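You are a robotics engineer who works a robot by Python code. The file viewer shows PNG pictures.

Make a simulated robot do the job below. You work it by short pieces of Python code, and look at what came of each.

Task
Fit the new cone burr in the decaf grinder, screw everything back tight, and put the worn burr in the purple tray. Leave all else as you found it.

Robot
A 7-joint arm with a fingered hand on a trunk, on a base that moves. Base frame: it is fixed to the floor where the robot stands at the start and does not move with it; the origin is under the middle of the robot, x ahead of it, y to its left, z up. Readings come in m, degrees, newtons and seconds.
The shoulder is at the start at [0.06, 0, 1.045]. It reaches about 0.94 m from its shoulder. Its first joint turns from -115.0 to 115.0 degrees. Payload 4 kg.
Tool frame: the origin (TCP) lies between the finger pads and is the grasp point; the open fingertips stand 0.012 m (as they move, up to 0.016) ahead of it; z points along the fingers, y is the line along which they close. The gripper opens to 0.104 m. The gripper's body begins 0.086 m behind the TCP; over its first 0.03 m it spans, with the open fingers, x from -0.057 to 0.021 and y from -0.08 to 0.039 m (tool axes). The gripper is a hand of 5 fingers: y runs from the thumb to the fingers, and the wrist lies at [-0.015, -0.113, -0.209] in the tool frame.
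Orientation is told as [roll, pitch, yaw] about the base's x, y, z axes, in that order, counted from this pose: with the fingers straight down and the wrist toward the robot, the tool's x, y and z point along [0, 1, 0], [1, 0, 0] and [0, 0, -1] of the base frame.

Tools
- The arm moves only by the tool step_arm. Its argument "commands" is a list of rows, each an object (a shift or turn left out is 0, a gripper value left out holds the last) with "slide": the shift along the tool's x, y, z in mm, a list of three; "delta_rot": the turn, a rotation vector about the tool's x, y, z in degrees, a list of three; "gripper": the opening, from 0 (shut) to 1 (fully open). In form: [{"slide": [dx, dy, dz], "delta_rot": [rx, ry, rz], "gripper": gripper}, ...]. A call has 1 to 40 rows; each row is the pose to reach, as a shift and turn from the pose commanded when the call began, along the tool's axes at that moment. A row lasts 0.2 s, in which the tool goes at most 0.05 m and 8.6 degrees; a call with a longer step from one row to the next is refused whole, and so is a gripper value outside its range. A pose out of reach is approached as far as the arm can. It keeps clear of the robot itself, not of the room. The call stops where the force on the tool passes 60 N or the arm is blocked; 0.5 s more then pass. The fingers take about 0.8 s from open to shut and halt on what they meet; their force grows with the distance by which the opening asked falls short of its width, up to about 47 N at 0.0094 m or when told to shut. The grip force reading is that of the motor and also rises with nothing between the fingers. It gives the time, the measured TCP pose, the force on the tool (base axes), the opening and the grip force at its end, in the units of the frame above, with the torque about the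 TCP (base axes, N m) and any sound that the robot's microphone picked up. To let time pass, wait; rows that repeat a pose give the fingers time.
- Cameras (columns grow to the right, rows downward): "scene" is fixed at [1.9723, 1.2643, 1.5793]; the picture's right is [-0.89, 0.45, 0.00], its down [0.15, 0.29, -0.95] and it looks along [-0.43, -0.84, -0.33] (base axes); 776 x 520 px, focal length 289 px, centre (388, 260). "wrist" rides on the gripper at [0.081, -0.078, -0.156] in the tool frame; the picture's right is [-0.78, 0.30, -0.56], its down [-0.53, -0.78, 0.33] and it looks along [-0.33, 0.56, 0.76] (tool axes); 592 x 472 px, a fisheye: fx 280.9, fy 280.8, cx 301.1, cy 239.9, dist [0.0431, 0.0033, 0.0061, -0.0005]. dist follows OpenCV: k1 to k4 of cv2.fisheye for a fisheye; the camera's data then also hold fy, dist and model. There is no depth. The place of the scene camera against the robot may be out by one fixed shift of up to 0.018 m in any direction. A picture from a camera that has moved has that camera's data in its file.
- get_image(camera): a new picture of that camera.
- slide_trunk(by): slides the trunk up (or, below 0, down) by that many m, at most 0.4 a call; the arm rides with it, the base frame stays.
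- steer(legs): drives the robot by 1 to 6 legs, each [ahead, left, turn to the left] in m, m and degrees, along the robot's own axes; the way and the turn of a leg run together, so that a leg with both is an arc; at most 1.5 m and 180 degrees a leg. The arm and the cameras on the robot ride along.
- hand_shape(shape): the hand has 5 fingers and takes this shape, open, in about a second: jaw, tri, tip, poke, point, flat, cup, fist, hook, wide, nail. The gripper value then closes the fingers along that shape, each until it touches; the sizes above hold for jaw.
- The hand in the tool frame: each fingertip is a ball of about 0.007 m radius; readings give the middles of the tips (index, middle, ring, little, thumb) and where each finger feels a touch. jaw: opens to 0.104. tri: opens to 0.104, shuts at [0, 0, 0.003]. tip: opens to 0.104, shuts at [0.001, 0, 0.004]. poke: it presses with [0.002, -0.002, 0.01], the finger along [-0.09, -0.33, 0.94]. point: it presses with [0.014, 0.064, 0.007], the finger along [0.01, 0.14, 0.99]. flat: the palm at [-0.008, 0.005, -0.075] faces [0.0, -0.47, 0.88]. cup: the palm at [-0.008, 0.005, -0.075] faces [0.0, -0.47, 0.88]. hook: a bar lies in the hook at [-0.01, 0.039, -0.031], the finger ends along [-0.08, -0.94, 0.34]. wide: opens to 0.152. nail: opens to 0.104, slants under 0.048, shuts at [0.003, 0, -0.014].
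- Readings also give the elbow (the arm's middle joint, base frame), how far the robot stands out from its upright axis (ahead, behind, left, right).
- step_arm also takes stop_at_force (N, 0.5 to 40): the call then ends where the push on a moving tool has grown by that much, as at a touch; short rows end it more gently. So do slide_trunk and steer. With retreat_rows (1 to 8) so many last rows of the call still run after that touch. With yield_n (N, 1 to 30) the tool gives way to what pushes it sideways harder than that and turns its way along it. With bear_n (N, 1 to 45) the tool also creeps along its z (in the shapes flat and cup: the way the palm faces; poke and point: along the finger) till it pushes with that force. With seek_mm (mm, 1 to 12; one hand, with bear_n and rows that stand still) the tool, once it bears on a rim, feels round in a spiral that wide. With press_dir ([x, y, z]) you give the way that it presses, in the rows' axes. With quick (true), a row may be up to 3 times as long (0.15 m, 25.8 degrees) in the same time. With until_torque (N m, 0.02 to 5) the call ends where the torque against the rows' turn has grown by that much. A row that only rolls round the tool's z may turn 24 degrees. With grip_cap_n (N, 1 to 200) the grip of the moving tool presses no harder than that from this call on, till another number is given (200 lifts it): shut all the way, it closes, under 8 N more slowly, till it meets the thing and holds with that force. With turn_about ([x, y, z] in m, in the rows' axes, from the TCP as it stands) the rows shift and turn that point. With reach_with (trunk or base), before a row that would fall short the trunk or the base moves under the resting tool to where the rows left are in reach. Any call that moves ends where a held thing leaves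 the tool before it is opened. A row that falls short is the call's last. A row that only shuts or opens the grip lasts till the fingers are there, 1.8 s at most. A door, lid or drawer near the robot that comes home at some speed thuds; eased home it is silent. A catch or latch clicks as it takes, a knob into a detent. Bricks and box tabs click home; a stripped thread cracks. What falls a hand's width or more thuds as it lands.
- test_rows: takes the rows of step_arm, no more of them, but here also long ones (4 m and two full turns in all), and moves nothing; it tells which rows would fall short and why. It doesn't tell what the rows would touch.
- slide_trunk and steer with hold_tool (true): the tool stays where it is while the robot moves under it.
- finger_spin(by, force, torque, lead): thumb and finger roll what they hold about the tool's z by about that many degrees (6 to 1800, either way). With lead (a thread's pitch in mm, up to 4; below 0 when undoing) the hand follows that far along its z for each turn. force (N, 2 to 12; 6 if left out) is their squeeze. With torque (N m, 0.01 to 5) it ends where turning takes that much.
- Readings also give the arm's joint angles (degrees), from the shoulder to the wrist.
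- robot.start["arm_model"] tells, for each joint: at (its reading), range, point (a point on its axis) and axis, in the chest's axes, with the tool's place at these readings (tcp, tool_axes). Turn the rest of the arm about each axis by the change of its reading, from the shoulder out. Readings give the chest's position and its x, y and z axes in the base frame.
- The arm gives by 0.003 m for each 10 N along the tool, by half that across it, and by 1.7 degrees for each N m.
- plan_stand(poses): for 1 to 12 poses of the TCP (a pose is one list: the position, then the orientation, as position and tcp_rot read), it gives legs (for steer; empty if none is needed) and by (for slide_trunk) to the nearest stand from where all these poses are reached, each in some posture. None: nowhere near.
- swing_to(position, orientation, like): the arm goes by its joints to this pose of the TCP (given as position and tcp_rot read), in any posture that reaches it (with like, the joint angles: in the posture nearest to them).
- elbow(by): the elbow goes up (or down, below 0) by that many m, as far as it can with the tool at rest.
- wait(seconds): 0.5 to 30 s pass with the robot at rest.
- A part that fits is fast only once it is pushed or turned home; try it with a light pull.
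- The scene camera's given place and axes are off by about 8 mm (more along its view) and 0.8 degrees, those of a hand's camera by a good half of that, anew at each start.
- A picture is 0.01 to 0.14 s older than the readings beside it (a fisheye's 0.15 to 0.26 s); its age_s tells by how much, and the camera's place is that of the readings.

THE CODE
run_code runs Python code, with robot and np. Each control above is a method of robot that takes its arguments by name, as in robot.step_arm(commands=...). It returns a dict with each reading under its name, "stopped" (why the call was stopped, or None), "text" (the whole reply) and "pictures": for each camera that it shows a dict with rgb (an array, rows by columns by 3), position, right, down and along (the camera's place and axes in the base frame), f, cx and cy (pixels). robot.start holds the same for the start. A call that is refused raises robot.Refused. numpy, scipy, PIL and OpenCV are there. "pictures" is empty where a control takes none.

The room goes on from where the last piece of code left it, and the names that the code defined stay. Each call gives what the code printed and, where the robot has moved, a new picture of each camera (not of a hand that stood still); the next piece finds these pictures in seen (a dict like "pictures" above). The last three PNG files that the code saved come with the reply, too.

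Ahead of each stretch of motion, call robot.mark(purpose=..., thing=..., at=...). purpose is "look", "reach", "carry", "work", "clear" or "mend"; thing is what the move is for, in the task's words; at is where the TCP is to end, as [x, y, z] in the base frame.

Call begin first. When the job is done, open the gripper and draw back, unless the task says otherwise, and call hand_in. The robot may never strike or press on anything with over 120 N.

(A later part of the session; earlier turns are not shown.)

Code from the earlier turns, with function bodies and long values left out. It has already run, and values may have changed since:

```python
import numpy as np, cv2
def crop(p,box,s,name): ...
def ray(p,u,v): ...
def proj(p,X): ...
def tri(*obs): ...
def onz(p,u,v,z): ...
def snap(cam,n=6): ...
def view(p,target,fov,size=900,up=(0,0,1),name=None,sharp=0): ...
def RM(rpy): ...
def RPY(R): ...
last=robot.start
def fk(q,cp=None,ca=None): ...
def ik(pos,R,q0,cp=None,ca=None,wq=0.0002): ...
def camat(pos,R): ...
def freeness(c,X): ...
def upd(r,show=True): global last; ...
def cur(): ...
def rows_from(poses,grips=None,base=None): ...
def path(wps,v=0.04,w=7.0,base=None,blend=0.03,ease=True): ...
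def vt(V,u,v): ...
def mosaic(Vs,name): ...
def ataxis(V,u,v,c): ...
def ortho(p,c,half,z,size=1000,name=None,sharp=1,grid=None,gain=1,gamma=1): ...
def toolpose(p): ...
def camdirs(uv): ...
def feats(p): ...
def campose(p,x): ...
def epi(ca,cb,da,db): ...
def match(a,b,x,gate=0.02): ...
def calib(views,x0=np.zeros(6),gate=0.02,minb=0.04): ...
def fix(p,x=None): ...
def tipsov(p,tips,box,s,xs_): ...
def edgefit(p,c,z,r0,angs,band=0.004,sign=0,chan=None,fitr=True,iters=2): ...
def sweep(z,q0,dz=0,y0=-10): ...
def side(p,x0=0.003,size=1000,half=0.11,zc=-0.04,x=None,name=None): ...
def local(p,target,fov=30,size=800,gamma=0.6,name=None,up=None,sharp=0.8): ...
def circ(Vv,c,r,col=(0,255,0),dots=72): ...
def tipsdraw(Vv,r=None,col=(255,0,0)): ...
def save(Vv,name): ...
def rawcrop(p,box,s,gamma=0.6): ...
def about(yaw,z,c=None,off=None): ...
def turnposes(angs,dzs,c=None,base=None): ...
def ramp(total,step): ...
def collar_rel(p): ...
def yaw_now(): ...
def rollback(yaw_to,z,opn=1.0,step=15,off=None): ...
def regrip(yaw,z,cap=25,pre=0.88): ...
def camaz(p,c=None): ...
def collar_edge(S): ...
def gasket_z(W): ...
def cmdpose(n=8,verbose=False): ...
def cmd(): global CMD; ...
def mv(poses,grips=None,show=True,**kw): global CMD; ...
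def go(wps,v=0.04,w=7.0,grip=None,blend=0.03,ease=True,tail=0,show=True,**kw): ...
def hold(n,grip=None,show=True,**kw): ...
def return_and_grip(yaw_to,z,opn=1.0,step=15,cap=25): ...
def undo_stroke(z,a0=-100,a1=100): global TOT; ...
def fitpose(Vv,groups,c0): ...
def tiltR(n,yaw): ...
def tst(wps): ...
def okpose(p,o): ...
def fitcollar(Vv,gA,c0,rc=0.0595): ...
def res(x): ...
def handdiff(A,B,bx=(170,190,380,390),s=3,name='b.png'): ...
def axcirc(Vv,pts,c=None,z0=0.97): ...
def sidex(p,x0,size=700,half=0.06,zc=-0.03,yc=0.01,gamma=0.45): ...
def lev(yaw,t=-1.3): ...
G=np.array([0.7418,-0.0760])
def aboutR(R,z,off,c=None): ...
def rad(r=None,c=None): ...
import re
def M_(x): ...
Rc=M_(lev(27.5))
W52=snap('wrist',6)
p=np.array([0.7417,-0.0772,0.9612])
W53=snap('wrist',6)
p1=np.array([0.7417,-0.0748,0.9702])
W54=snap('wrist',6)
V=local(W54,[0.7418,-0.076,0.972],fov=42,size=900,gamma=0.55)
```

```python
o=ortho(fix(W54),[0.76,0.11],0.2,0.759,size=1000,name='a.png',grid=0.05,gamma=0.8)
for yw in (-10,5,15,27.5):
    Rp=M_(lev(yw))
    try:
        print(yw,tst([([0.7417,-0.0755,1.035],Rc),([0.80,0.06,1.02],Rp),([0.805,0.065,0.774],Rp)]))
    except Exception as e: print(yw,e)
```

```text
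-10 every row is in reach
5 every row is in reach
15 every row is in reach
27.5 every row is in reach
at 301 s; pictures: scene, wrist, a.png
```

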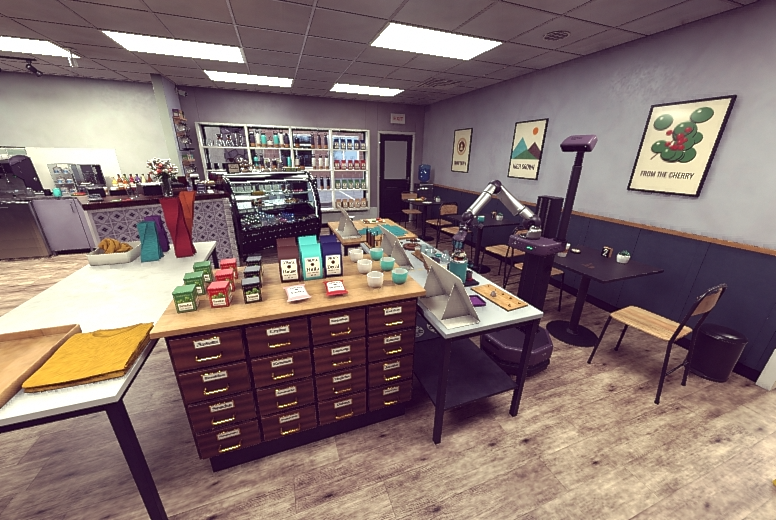

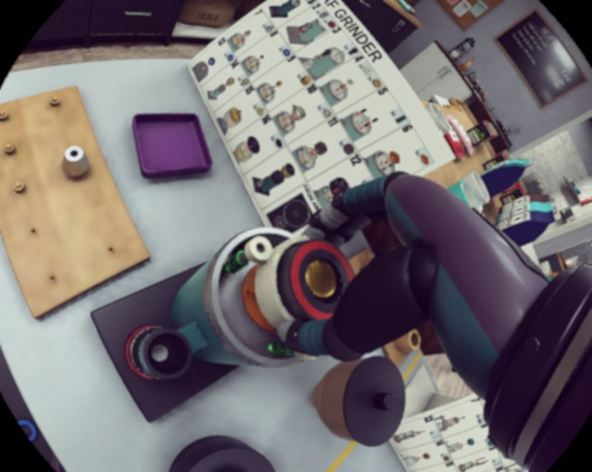

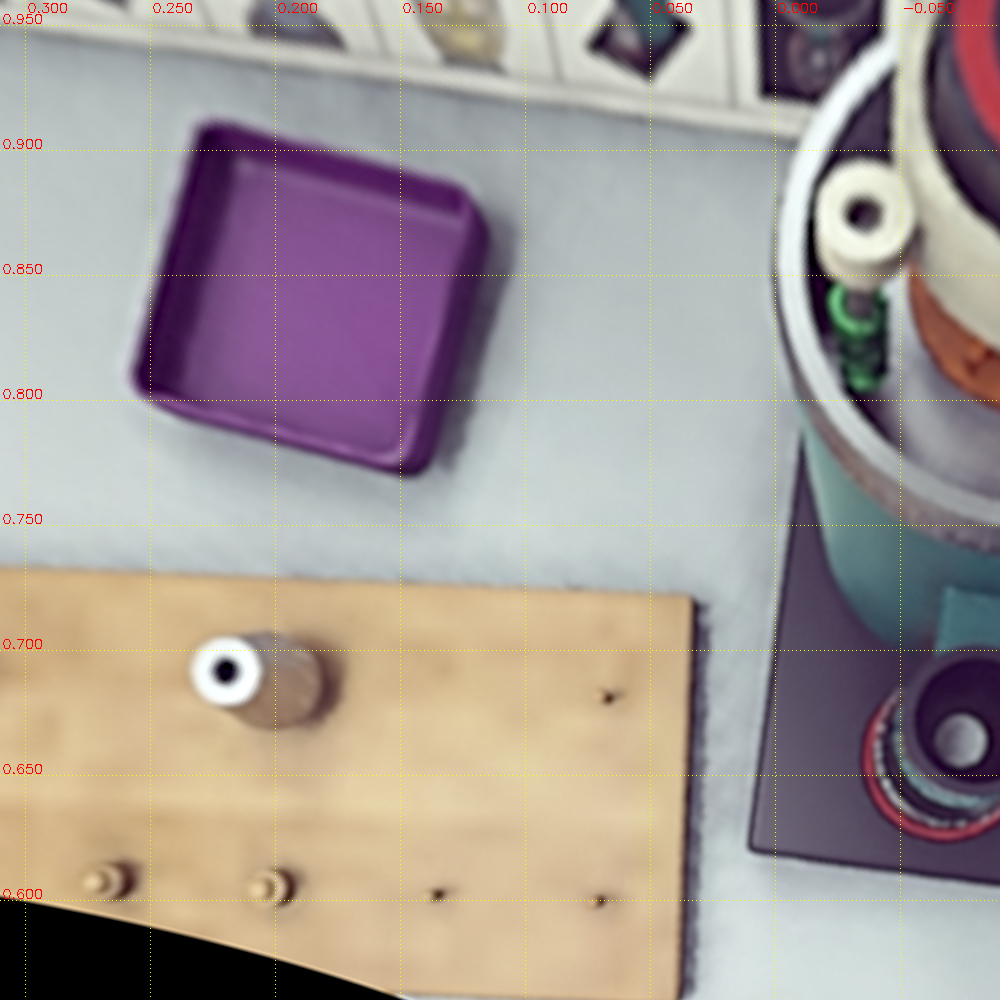

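```python
Rp=M_(lev(-12)); CARP=np.array([0.800,0.062])
robot.mark(purpose='carry',thing='burr carrier with the ring burr',at=[CARP[0],CARP[1],0.774])
p0=cmd()[0].copy()
go([(p0+[0,0,0.03],Rc),(p0+[0,0,0.058],Rc),([0.785,0.035,1.035],M_(lev(0))),([CARP[0],CARP[1],0.98],Rp),([CARP[0],CARP[1],0.79],Rp)],v=0.022,w=6,blend=0.025,show=False); rad(c=CARP); print(last['stopped'],last['joint angles'])
if last['stopped'] is None:
    go([([CARP[0],CARP[1],0.768],Rp)],v=0.003,ease=False,stop_at_force=3.5,show=False); rad(c=CARP); print(last['stopped'])
W55=snap('wrist',6)
V=local(W55,[CARP[0],CARP[1],0.775],fov=48,size=900,gamma=0.7); V['rgb']=np.ascontiguousarray(V['rgb']); tipsdraw(V); save(V,'a.png')
```

```text
I r=0.0327 z=0.7866 | M r=0.0349 z=0.7875 | R r=0.0268 z=0.8562 | L r=0.0393 z=0.8606 | T r=0.0342 z=0.7862
    position: [0.7991, 0.0608, 0.7904]
    force: [1.2, 0.0, -4.0]
    moment: [0.02, 0.04, 0.02]
    opening: 0.0505
    gripper_force: 16.4
    touch: [[0.0074, 0.0315, 0.0043], [-0.0082, 0.0329, 0.0051], -, -, [-0.0011, -0.0318, 0.0028]]
None [-26.0, 67.6, -25.6, 85.6, -30.6, -5.4, 66.2]
I r=0.0327 z=0.7733 | M r=0.0345 z=0.7743 | R r=0.0259 z=0.8429 | L r=0.0384 z=0.8473 | T r=0.0349 z=0.7736
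    position: [0.7991, 0.0617, 0.7771]
    force: [0.7, -0.2, -2.2]
    moment: [-0.05, 0.03, -0.03]
    opening: 0.0502
    gripper_force: 15.6
    touch: [[0.0079, 0.0305, 0.005], [-0.0074, 0.0336, 0.0051], -, -, [-0.0023, -0.0322, 0.0029]]
    stopped in row 7: the force on the tool changed by as much as was asked; the commanded pose now lies on the row's line, as far along as the tool got
stopped in row 7: the force on the tool changed by as much as was asked; the commanded pose now lies on the row's line, as far along as the tool got
at 307 s; pictures: scene, wrist, a.png
```

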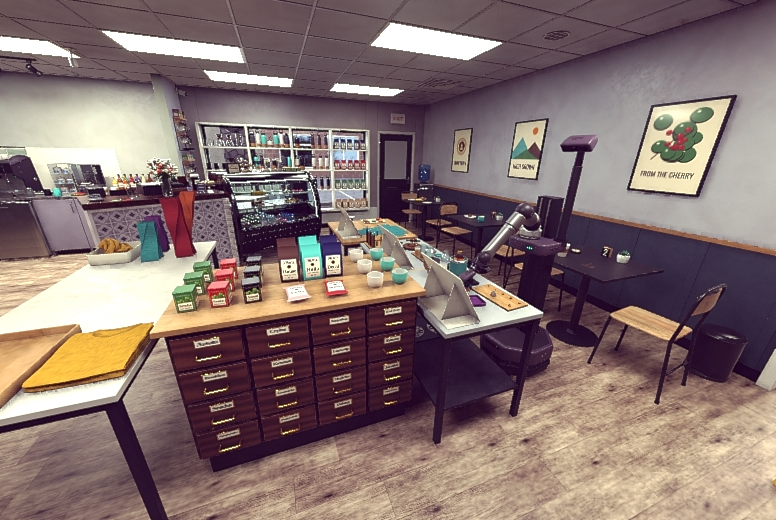

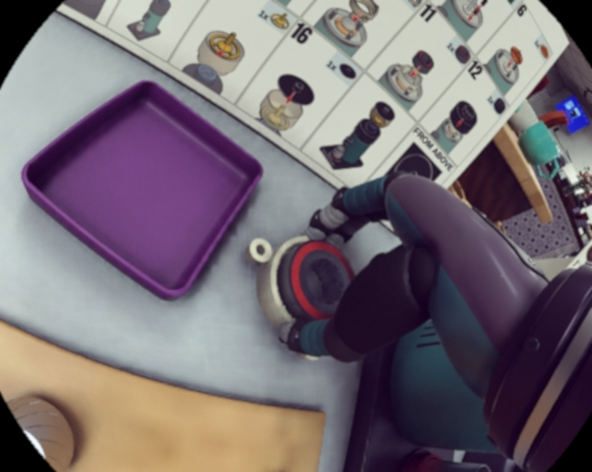

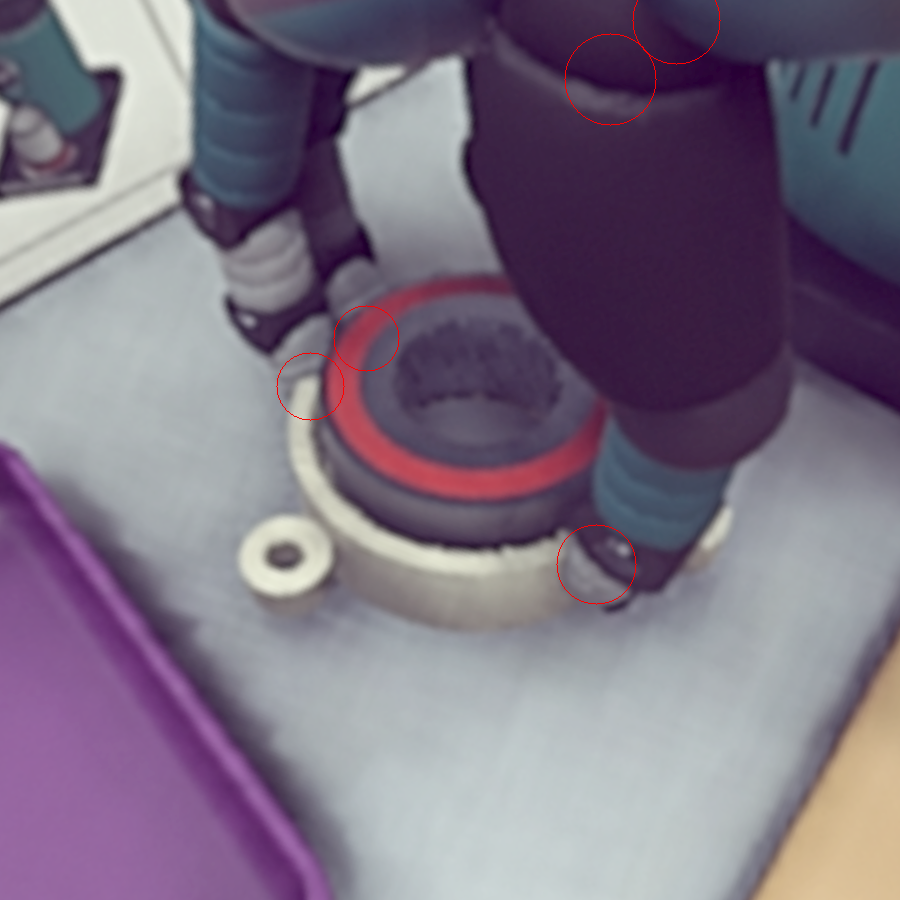

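```python
robot.mark(purpose='clear',thing='burr carrier with the ring burr',at=[CARP[0],CARP[1],0.85])
pc=np.array([CARP[0],CARP[1],0.7758])
mv([(pc,Rp)],show=False)
hold(3,grip=0.76,show=False); rad(c=CARP)
W56=snap('wrist',6); CARG=(pc.copy(),Rp.copy())
Rn=M_(lev(-60,0))
robot.mark(purpose='reach',thing='cap nut of the cone burr',at=[G[0],G[1],1.02])
go([(pc+[0,0,0.05],Rp),([CARP[0],CARP[1],1.0],M_(lev(-20))),([0.775,0.0,1.05],M_(lev(-35,0))),([G[0],G[1],1.045],M_(lev(-55,0))),([G[0],G[1],1.02],Rn)],v=0.03,w=7,blend=0.03,grip=0.76,show=False); rad(); print(last['stopped'],last['joint angles'])
W57=snap('wrist',8)
V=local(W57,[G[0],G[1],0.965],fov=34,size=1000,gamma=0.6); V['rgb']=np.ascontiguousarray(V['rgb']); circ(V,[G[0],G[1],0.993],0.0126,(255,0,255),36); circ(V,[G[0],G[1],0.9445],0.0485,(255,255,0)); save(V,'a.png')
```

```text
I r=0.0457 z=0.7754 | M r=0.0458 z=0.7752 | R r=0.0263 z=0.8334 | L r=0.0380 z=0.8401 | T r=0.0489 z=0.7743
    position: [0.799, 0.0623, 0.7783]
    force: [-0.6, -0.1, 0.1]
    mean force: [-0.13, -0.12, -0.32]
    moment: [-0.01, -0.02, -0.04]
    opening: 0.0796
    gripper_force: 0.0
I r=0.0462 z=1.0170 | M r=0.0463 z=1.0168 | R r=0.0257 z=1.0761 | L r=0.0374 z=1.0829 | T r=0.0484 z=1.0180
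    position: [0.7417, -0.0755, 1.0209]
    force: [-0.3, -0.1, 0.0]
    moment: [-0.01, 0.02, 0.01]
    opening: 0.0796
    gripper_force: 0.1
None [-20.1, 36.4, -25.9, 91.9, -27.6, 38.9, 80.7]
at 314 s; pictures: scene, wrist, a.png
```

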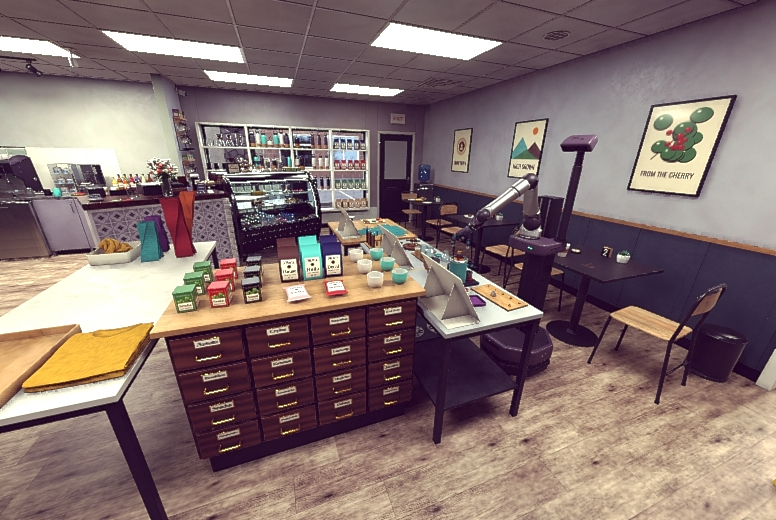

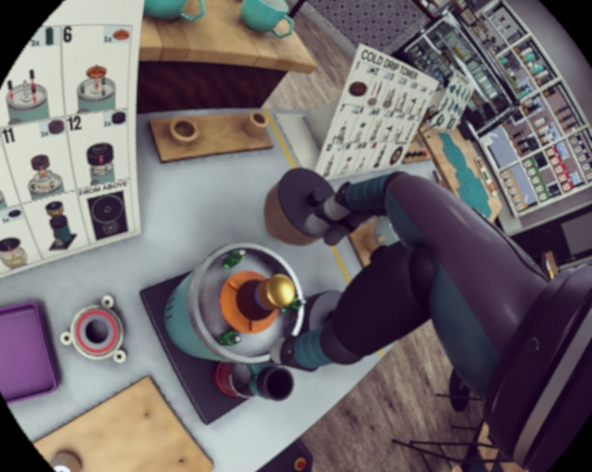

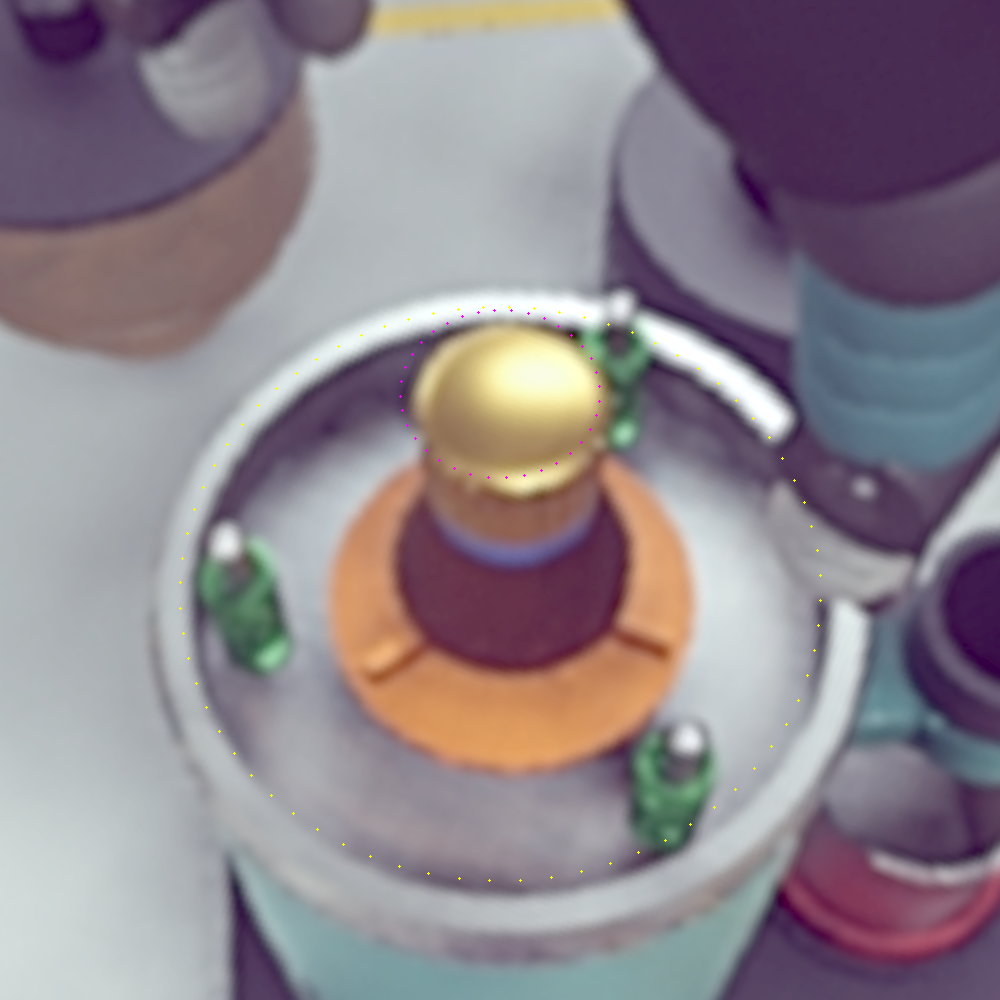

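```python
from scipy.optimize import least_squares
V=local(W57,[G[0],G[1],0.965],fov=34,size=1000,gamma=0.6)
def fitc(V,pts,z):
    P=np.array([onz(V,u,v,z)[:2] for u,v in pts])
    s=least_squares(lambda q:np.hypot(*(P-q[:2]).T)-q[2],[P[:,0].mean(),P[:,1].mean(),0.02])
    return s.x,np.round(s.fun*1e3,1)
cN=fitc(V,[(197,620),(235,490),(370,338),(520,893),(828,650),(340,848),(700,838),(520,322)],0.9445); print('neck',cN)
c=cN[0][:2]
print('nut top'); print(axcirc(V,[(415,405),(440,350),(515,324),(585,352),(608,405),(570,480),(515,494),(455,475)],c=c,z0=0.99))
print('nut bottom'); print(axcirc(V,[(432,495),(465,532),(515,546),(565,530),(597,490)],c=c,z0=0.975))
print('washer bottom'); print(axcirc(V,[(437,520),(470,553),(515,565),(560,552),(590,518)],c=c,z0=0.97))
print('cone base'); print(axcirc(V,[(398,560),(420,625),(470,662),(515,671),(570,657),(612,618),(630,555)],c=c,z0=0.945))
print('sweeper'); print(axcirc(V,[(330,600),(365,700),(440,755),(515,770),(600,748),(670,680),(695,595),(660,500),(365,505)],c=c,z0=0.94))
V2=local(W57,[G[0],G[1],0.972],fov=16,size=900,gamma=0.55,name='a.png')
```

```text
neck (array([ 0.74  , -0.0736,  0.0481]), array([ 0. , -1.8,  2.1,  0.2, -0.3,  0.6, -0.1, -0.7]))
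nut top
(array([0.9924, 0.0125]), np.float64(0.00057))
nut bottom
(array([0.9767, 0.0115]), np.float64(0.00036))
washer bottom
(array([0.9707, 0.0112]), np.float64(0.00034))
cone base
(array([0.9494, 0.0172]), np.float64(0.00024))
sweeper
(array([0.9391, 0.0283]), np.float64(0.00042))
at 314 s; pictures: a.png
```

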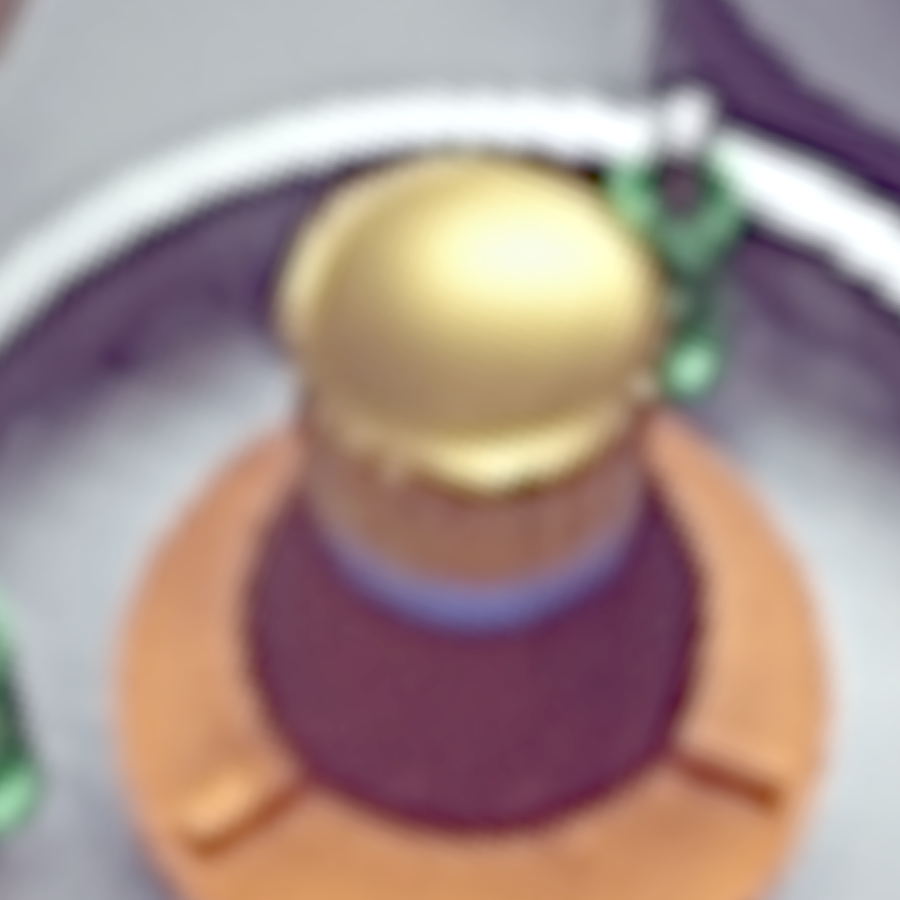

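```python
def tcen(r=None):
    r=r or last
    m=re.search(r'^touch: (.*)$',r['text'],re.M)
    if not m: return None
    tc=eval(m.group(1).replace('-,','None,').replace(', -]',', None]'))
    t=np.array(r['position']); R=RM(r['tcp_rot'])
    P=np.array([t+R@np.array(a) for a in tc if a is not None])
    return np.round(P,4)
NC=np.array([0.7414,-0.0756])
Rn=M_(lev(-85,0))
p=np.array([NC[0],NC[1],0.9862])
robot.mark(purpose='reach',thing='cap nut of the cone burr',at=p.tolist())
go([([NC[0],NC[1],1.0],Rn),(p,Rn)],v=0.01,w=6,grip=0.38,blend=0.005,tail=1,show=False); rad()
hold(2,grip=0.0,grip_cap_n=16,show=False); rad(); print(last['fingertips']); print(tcen())
W58=snap('wrist',6)
V=local(W58,[G[0],G[1],0.975],fov=30,size=900,gamma=0.6); V['rgb']=np.ascontiguousarray(V['rgb']); tipsdraw(V); circ(V,[G[0],G[1],0.991],0.0124,(255,0,255),36); save(V,'a.png')
```

```text
I r=0.0265 z=0.9801 | M r=0.0263 z=0.9805 | R r=0.0254 z=1.0399 | L r=0.0369 z=1.0470 | T r=0.0294 z=0.9817
    position: [0.7422, -0.0749, 0.9848]
    force: [-0.9, 0.8, -0.1]
    moment: [-0.01, -0.01, -0.01]
    opening: 0.0399
    gripper_force: 0.0
I r=0.0181 z=0.9807 | M r=0.0176 z=0.9805 | R r=0.0246 z=1.0464 | L r=0.0359 z=1.0529 | T r=0.0166 z=0.9828
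    position: [0.742, -0.0753, 0.9845]
    force: [-0.7, -0.9, -1.1]
    mean force: [-0.05, -0.35, 0.07]
    moment: [-0.02, 0.02, 0.02]
    opening: 0.0181
    gripper_force: 11.1
    touch: [[0.0064, 0.0104, 0.0037], [-0.006, 0.0101, 0.0033], -, -, [0.0003, -0.0111, 0.0018]]
[[0.0097, 0.0158, 0.0038], [-0.0091, 0.0159, 0.0041], [-0.0242, -0.0064, -0.0618], [-0.0357, -0.0073, -0.0682], [-0.0003, -0.0159, 0.0016]]
[[ 0.7493 -0.0851  0.9808]
 [ 0.7369 -0.0859  0.9813]
 [ 0.7413 -0.0642  0.9827]]
at 318 s; pictures: scene, wrist, a.png
```

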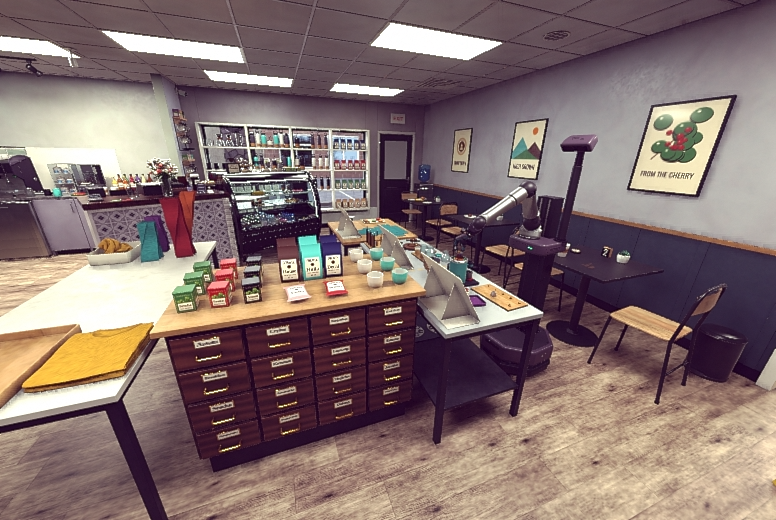

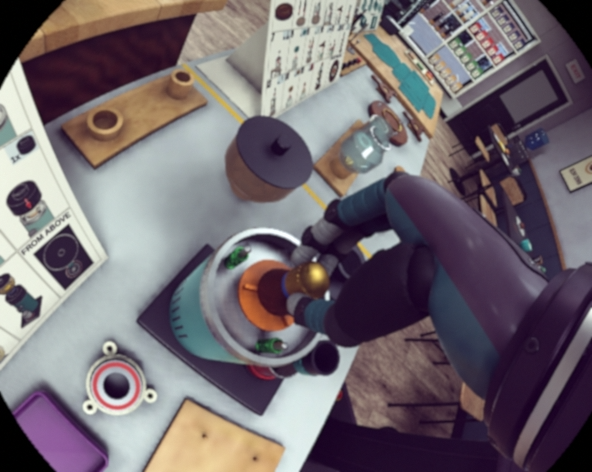

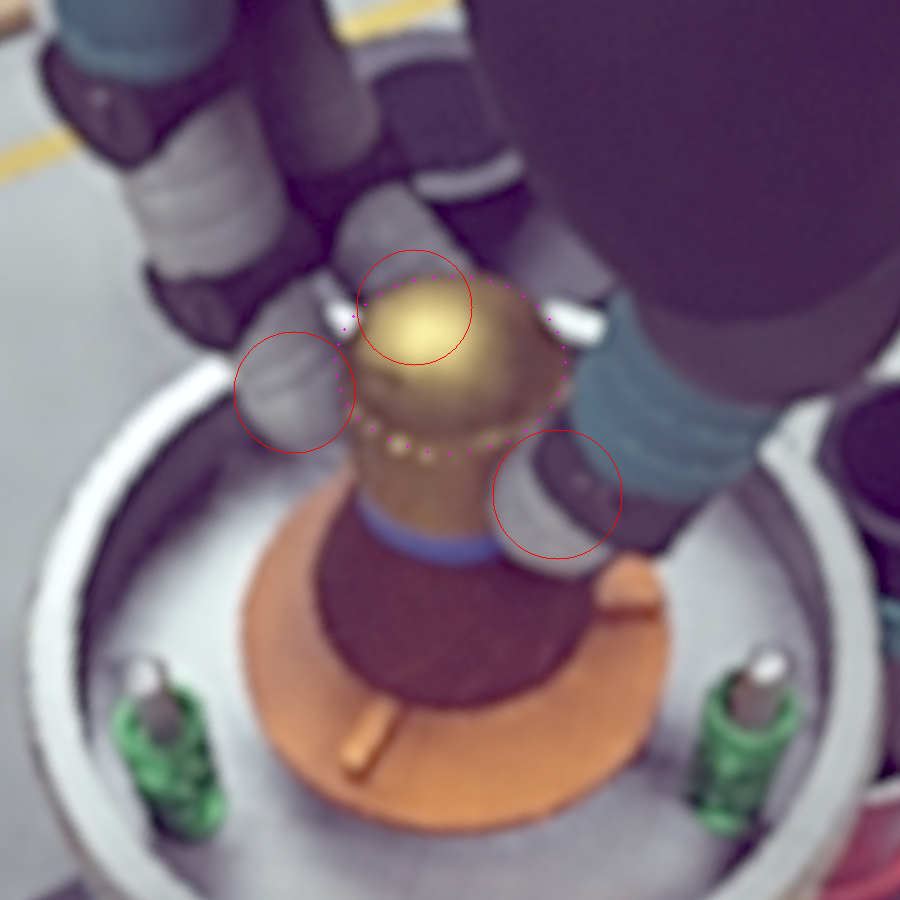

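```python
NC=np.array([0.7418,-0.0757])
print(ramp(185,12))
def stroke(y0,y1,z0,z1,step=12,grip=None,c=None,**kw):
    c=NC if c is None else c
    a=np.array(ramp(abs(y1-y0),step))/abs(y1-y0)
    poses=[(np.array([c[0],c[1],z0+(z1-z0)*f]),M_(lev(y0+(y1-y0)*f,0))) for f in a]
    return mv(poses,grips=None if grip is None else [grip]*len(poses),show=False,**kw)
robot.mark(purpose='work',thing='cap nut of the cone burr',at=[NC[0],NC[1],0.987])
stroke(-85,-55,0.9858,0.9859,step=6,until_torque=0.7); rad(); print(last['stopped'],last['tcp_rot'])
W59=snap('wrist',4)
V=local(W59,[G[0],G[1],0.975],fov=30,size=900,gamma=0.6); V['rgb']=np.ascontiguousarray(V['rgb']); tipsdraw(V); circ(V,[G[0],G[1],0.991],0.0124,(255,0,255),36); save(V,'a.png')
```

```text
[0.0208 0.0625 0.125  0.1875 0.25   0.3125 0.375  0.4375 0.5    0.5625
 0.625  0.6875 0.75   0.8125 0.875  0.9375 0.9792 1.    ]
I r=0.0188 z=0.9833 | M r=0.0152 z=0.9828 | R r=0.0250 z=1.0515 | L r=0.0364 z=1.0568 | T r=0.0163 z=0.9839
    position: [0.7426, -0.0757, 0.9871]
    force: [1.9, 0.4, -0.9]
    moment: [-0.03, -0.03, -0.03]
    opening: 0.0173
    gripper_force: 11.1
    touch: [[0.0066, 0.0109, 0.0033], [-0.006, 0.0099, 0.0036], -, -, [0.0005, -0.0107, 0.003]]
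None [-0.1, 0.1, -83.9]
at 320 s; pictures: scene, wrist, a.png
```

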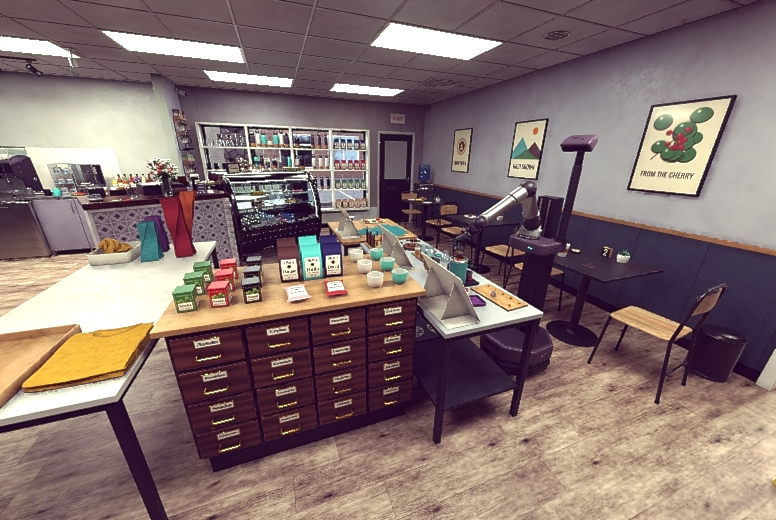

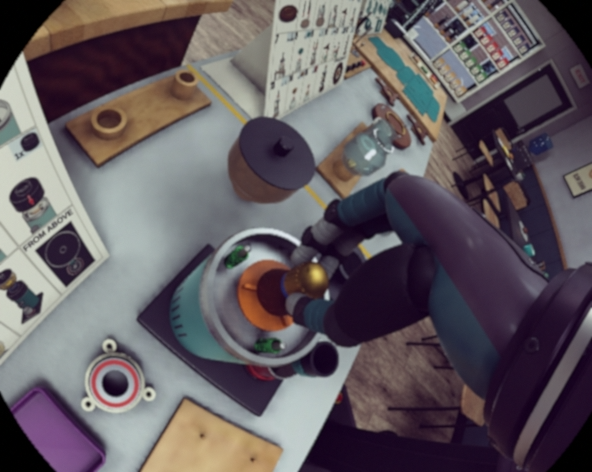

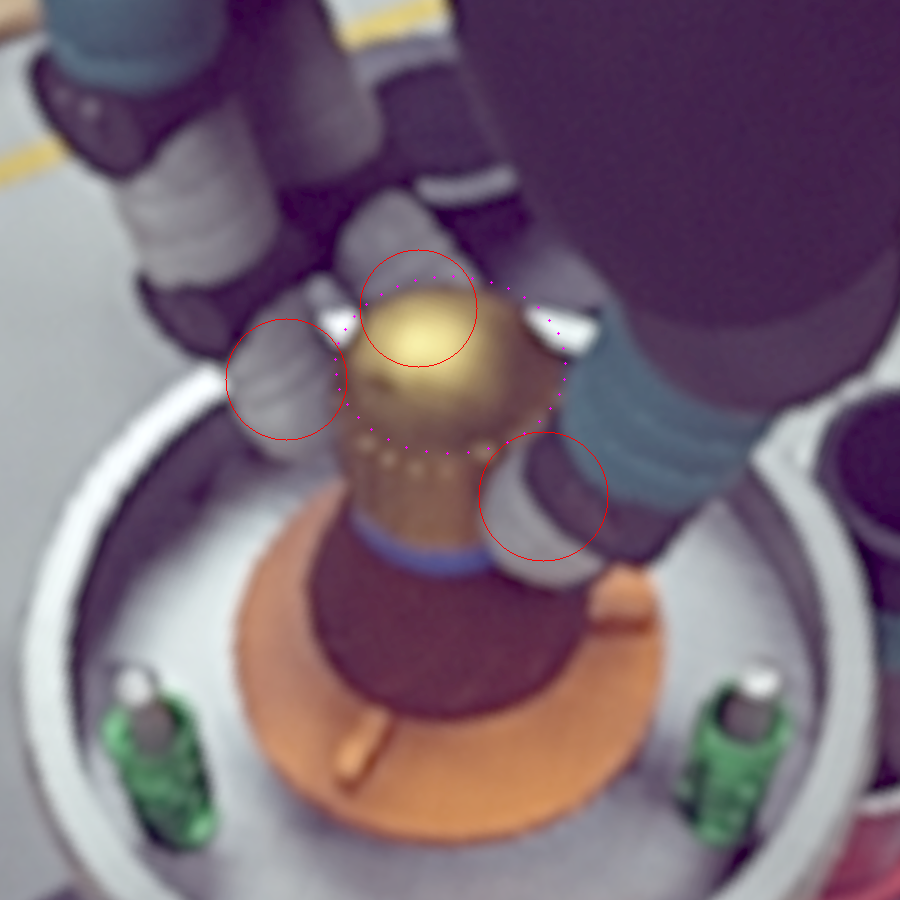

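```python
def stroke(y0,y1,z0,z1,step=12,grip=None,c=None,**kw):
    c=NC if c is None else c
    a=np.array(ramp(abs(y1-y0),step))
    poses=[(np.array([c[0],c[1],z0+(z1-z0)*f]),M_(lev(y0+(y1-y0)*f,0))) for f in a]
    return mv(poses,grips=None if grip is None else [grip]*len(poses),show=False,**kw)
def nview(name='a.png',z=0.975,fov=30,n=4):
    W=snap('wrist',n)
    V=local(W,[G[0],G[1],z],fov=fov,size=900,gamma=0.6); V['rgb']=np.ascontiguousarray(V['rgb']); tipsdraw(V); circ(V,[G[0],G[1],0.991],0.0122,(255,0,255),36); circ(V,[G[0],G[1],0.9445],0.0485,(255,255,0)); save(V,name)
    return W
stroke(-84,95,0.9858,0.9866,step=8.5,until_torque=0.7); rad(); print(last['stopped'],last['tcp_rot'],last['joint angles'])
W60=nview()
```

```text
I r=0.0157 z=0.9832 | M r=0.0161 z=0.9829 | R r=0.0254 z=1.0533 | L r=0.0375 z=1.0569 | T r=0.0157 z=0.9853
    position: [0.7421, -0.0759, 0.9872]
    force: [2.8, -0.5, -0.2]
    moment: [0.03, 0.02, -0.04]
    opening: 0.0161
    gripper_force: 16.3
    touch: [[0.0053, 0.0108, 0.0041], [-0.0067, 0.0114, 0.0046], -, -, [-0.0008, -0.0107, 0.0018]]
None [-0.1, 0.0, 95.3] [47.8, 77.1, 77.8, 60.4, -35.6, 83.4, -88.2]
at 325 s; pictures: scene, wrist, a.png
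```

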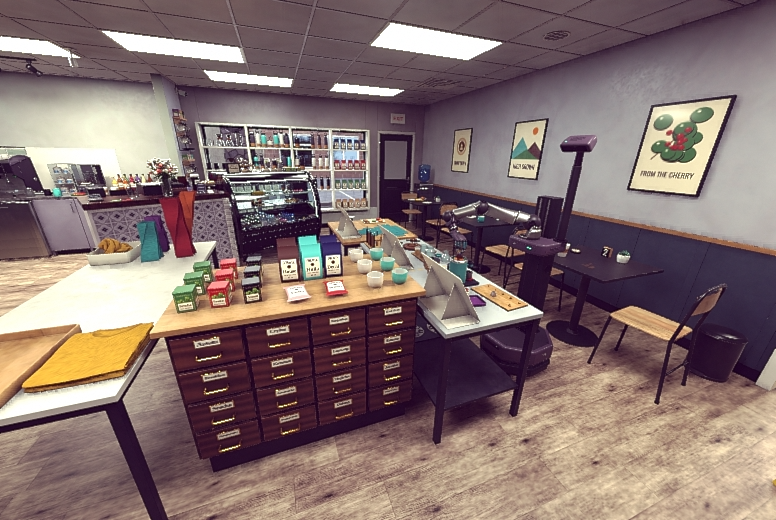

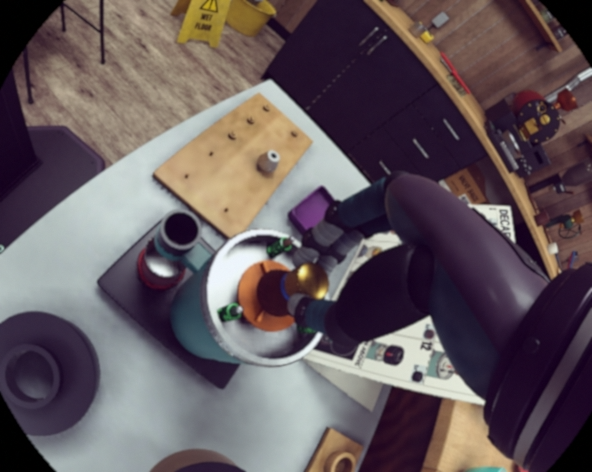

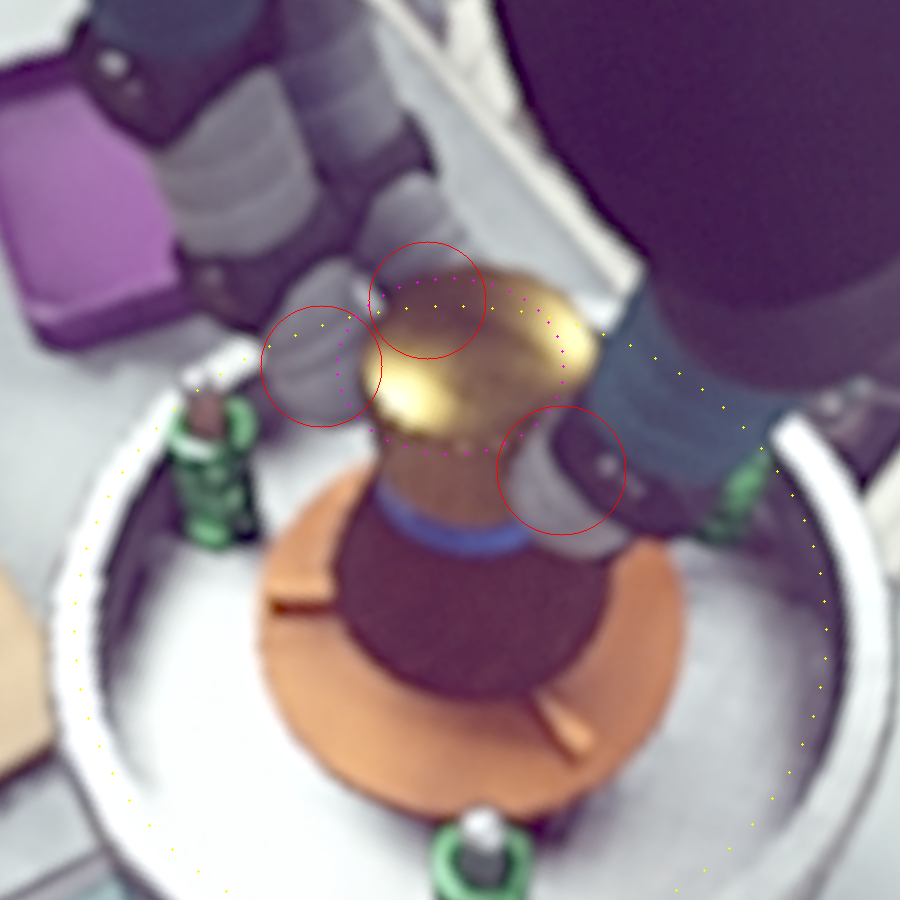

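```python
robot.mark(purpose='reach',thing='cap nut of the cone burr',at=[NC[0],NC[1],0.9865])
pk=cmd()
upd(robot.hand_shape(shape='tip'),False); print(last['position']); CMD=None; print(cmd()[0],pk[0])
stroke(95,0,0.9866,0.9862,step=8.5,grip=0.36); rad(); print(last['joint angles'])
robot.mark(purpose='work',thing='cap nut of the cone burr',at=[NC[0],NC[1],0.991])
r=robot.finger_spin(by=-540,force=6,lead=-1.5); upd(r,False); CMD=None
print(r['text'])
W61=nview()
```

```text
[0.7439, -0.07, 0.9766]
[ 0.742  -0.0755  0.9866] [ 0.7418 -0.0757  0.9866]
I r=0.0230 z=0.9830 | M r=0.0107 z=1.0336 | R r=0.0263 z=1.0417 | L r=0.0389 z=1.0479 | T r=0.0284 z=0.9849
    position: [0.7401, -0.0765, 0.9872]
    force: [-0.2, -0.8, 0.1]
    moment: [-0.01, 0.01, -0.02]
    opening: 0.0356
    gripper_force: 0.0
[33.5, 36.3, 28.3, 100.3, -34.3, 12.4, 16.0]
clock: 411.8
position: [0.7539, -0.1014, 0.9894]
tcp_rot: [0.0, -0.6, 32.7]
force: [2.9, -1.9, -0.4]
moment: [0.0, 0.01, -0.05]
opening: 0.0
gripper_force: 6.7
shape: tip
fingertips: [[0.0018, 0.0036, 0.0037], [-0.0093, -0.004, -0.0527], [-0.0251, -0.0072, -0.0608], [-0.036, -0.0068, -0.0669], [-0.0003, -0.0062, 0.0029]]
joint angles: [29.8, 40.9, 13.4, 87.5, 38.5, 35.1, -82.6]
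elbow: [0.3897, -0.1156, 1.4093]
trunk travel left (down, up): [-0.725, 0.265]
robot x, y, heading: [0.131, 0.0033, -0.1]
stands out: [0.675, 0.276, 0.276, 0.276]
chest position: [0.1338, 0.0006, 1.1455]
chest axes: [[1.0, 0.0008, -0.002], [-0.0008, 1.0, 0.0003], [0.002, -0.0003, 1.0]]
fingers rolled: -330.0
strokes: 9
stopped: the grip shut on nothing
at 412 s; pictures: scene, wrist, a.png
```

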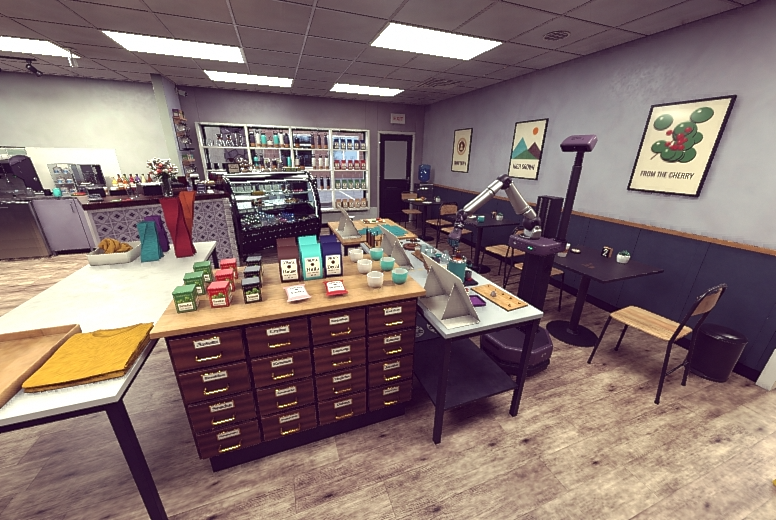

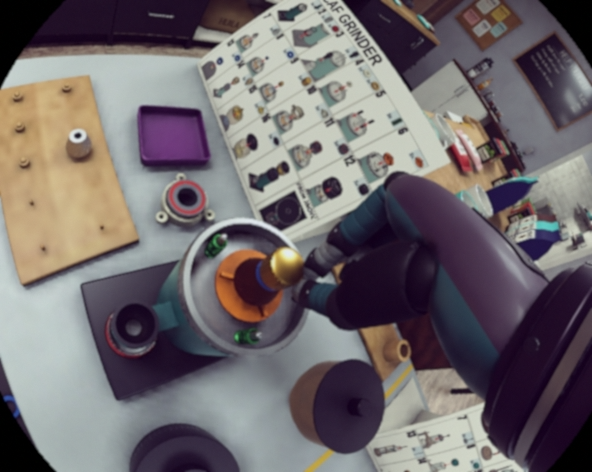

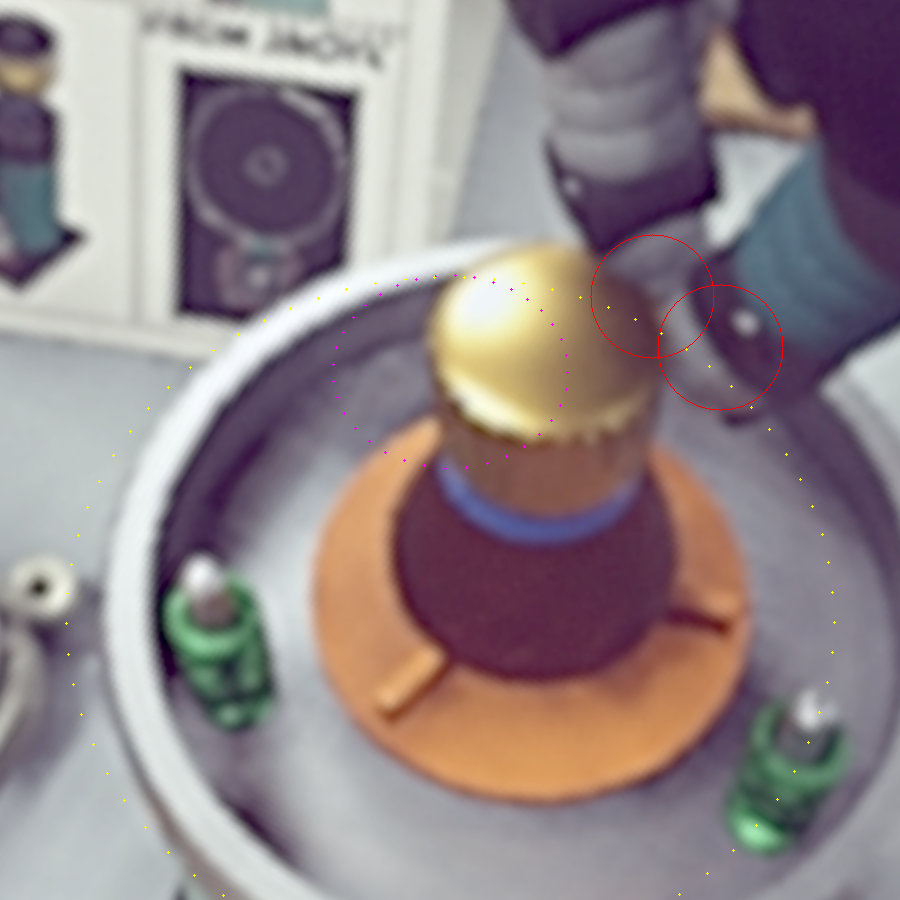

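```python
W62=snap('wrist',6)
print(toolpose(W61)[0],toolpose(W62)[0])
a=ortho(fix(W62),[0.72,0.0],0.22,0.765,size=800,grid=0.05,gamma=0.8)
b=ortho(fix(W54),[0.72,0.0],0.22,0.765,size=800,grid=0.05,gamma=0.8)
print(type(a))
mosaic([a,b],'a.png')
V=local(W62,[G[0],G[1],0.965],fov=42,size=900,gamma=0.6); V['rgb']=np.ascontiguousarray(V['rgb']); tipsdraw(V); circ(V,[G[0],G[1],0.9445],0.0485,(255,255,0)); save(V,'b.png')
```

```text
[ 0.7544 -0.1009  0.9889] [ 0.7544 -0.1009  0.9889]
<class 'numpy.ndarray'>
at 412 s; pictures: a.png, b.png
```

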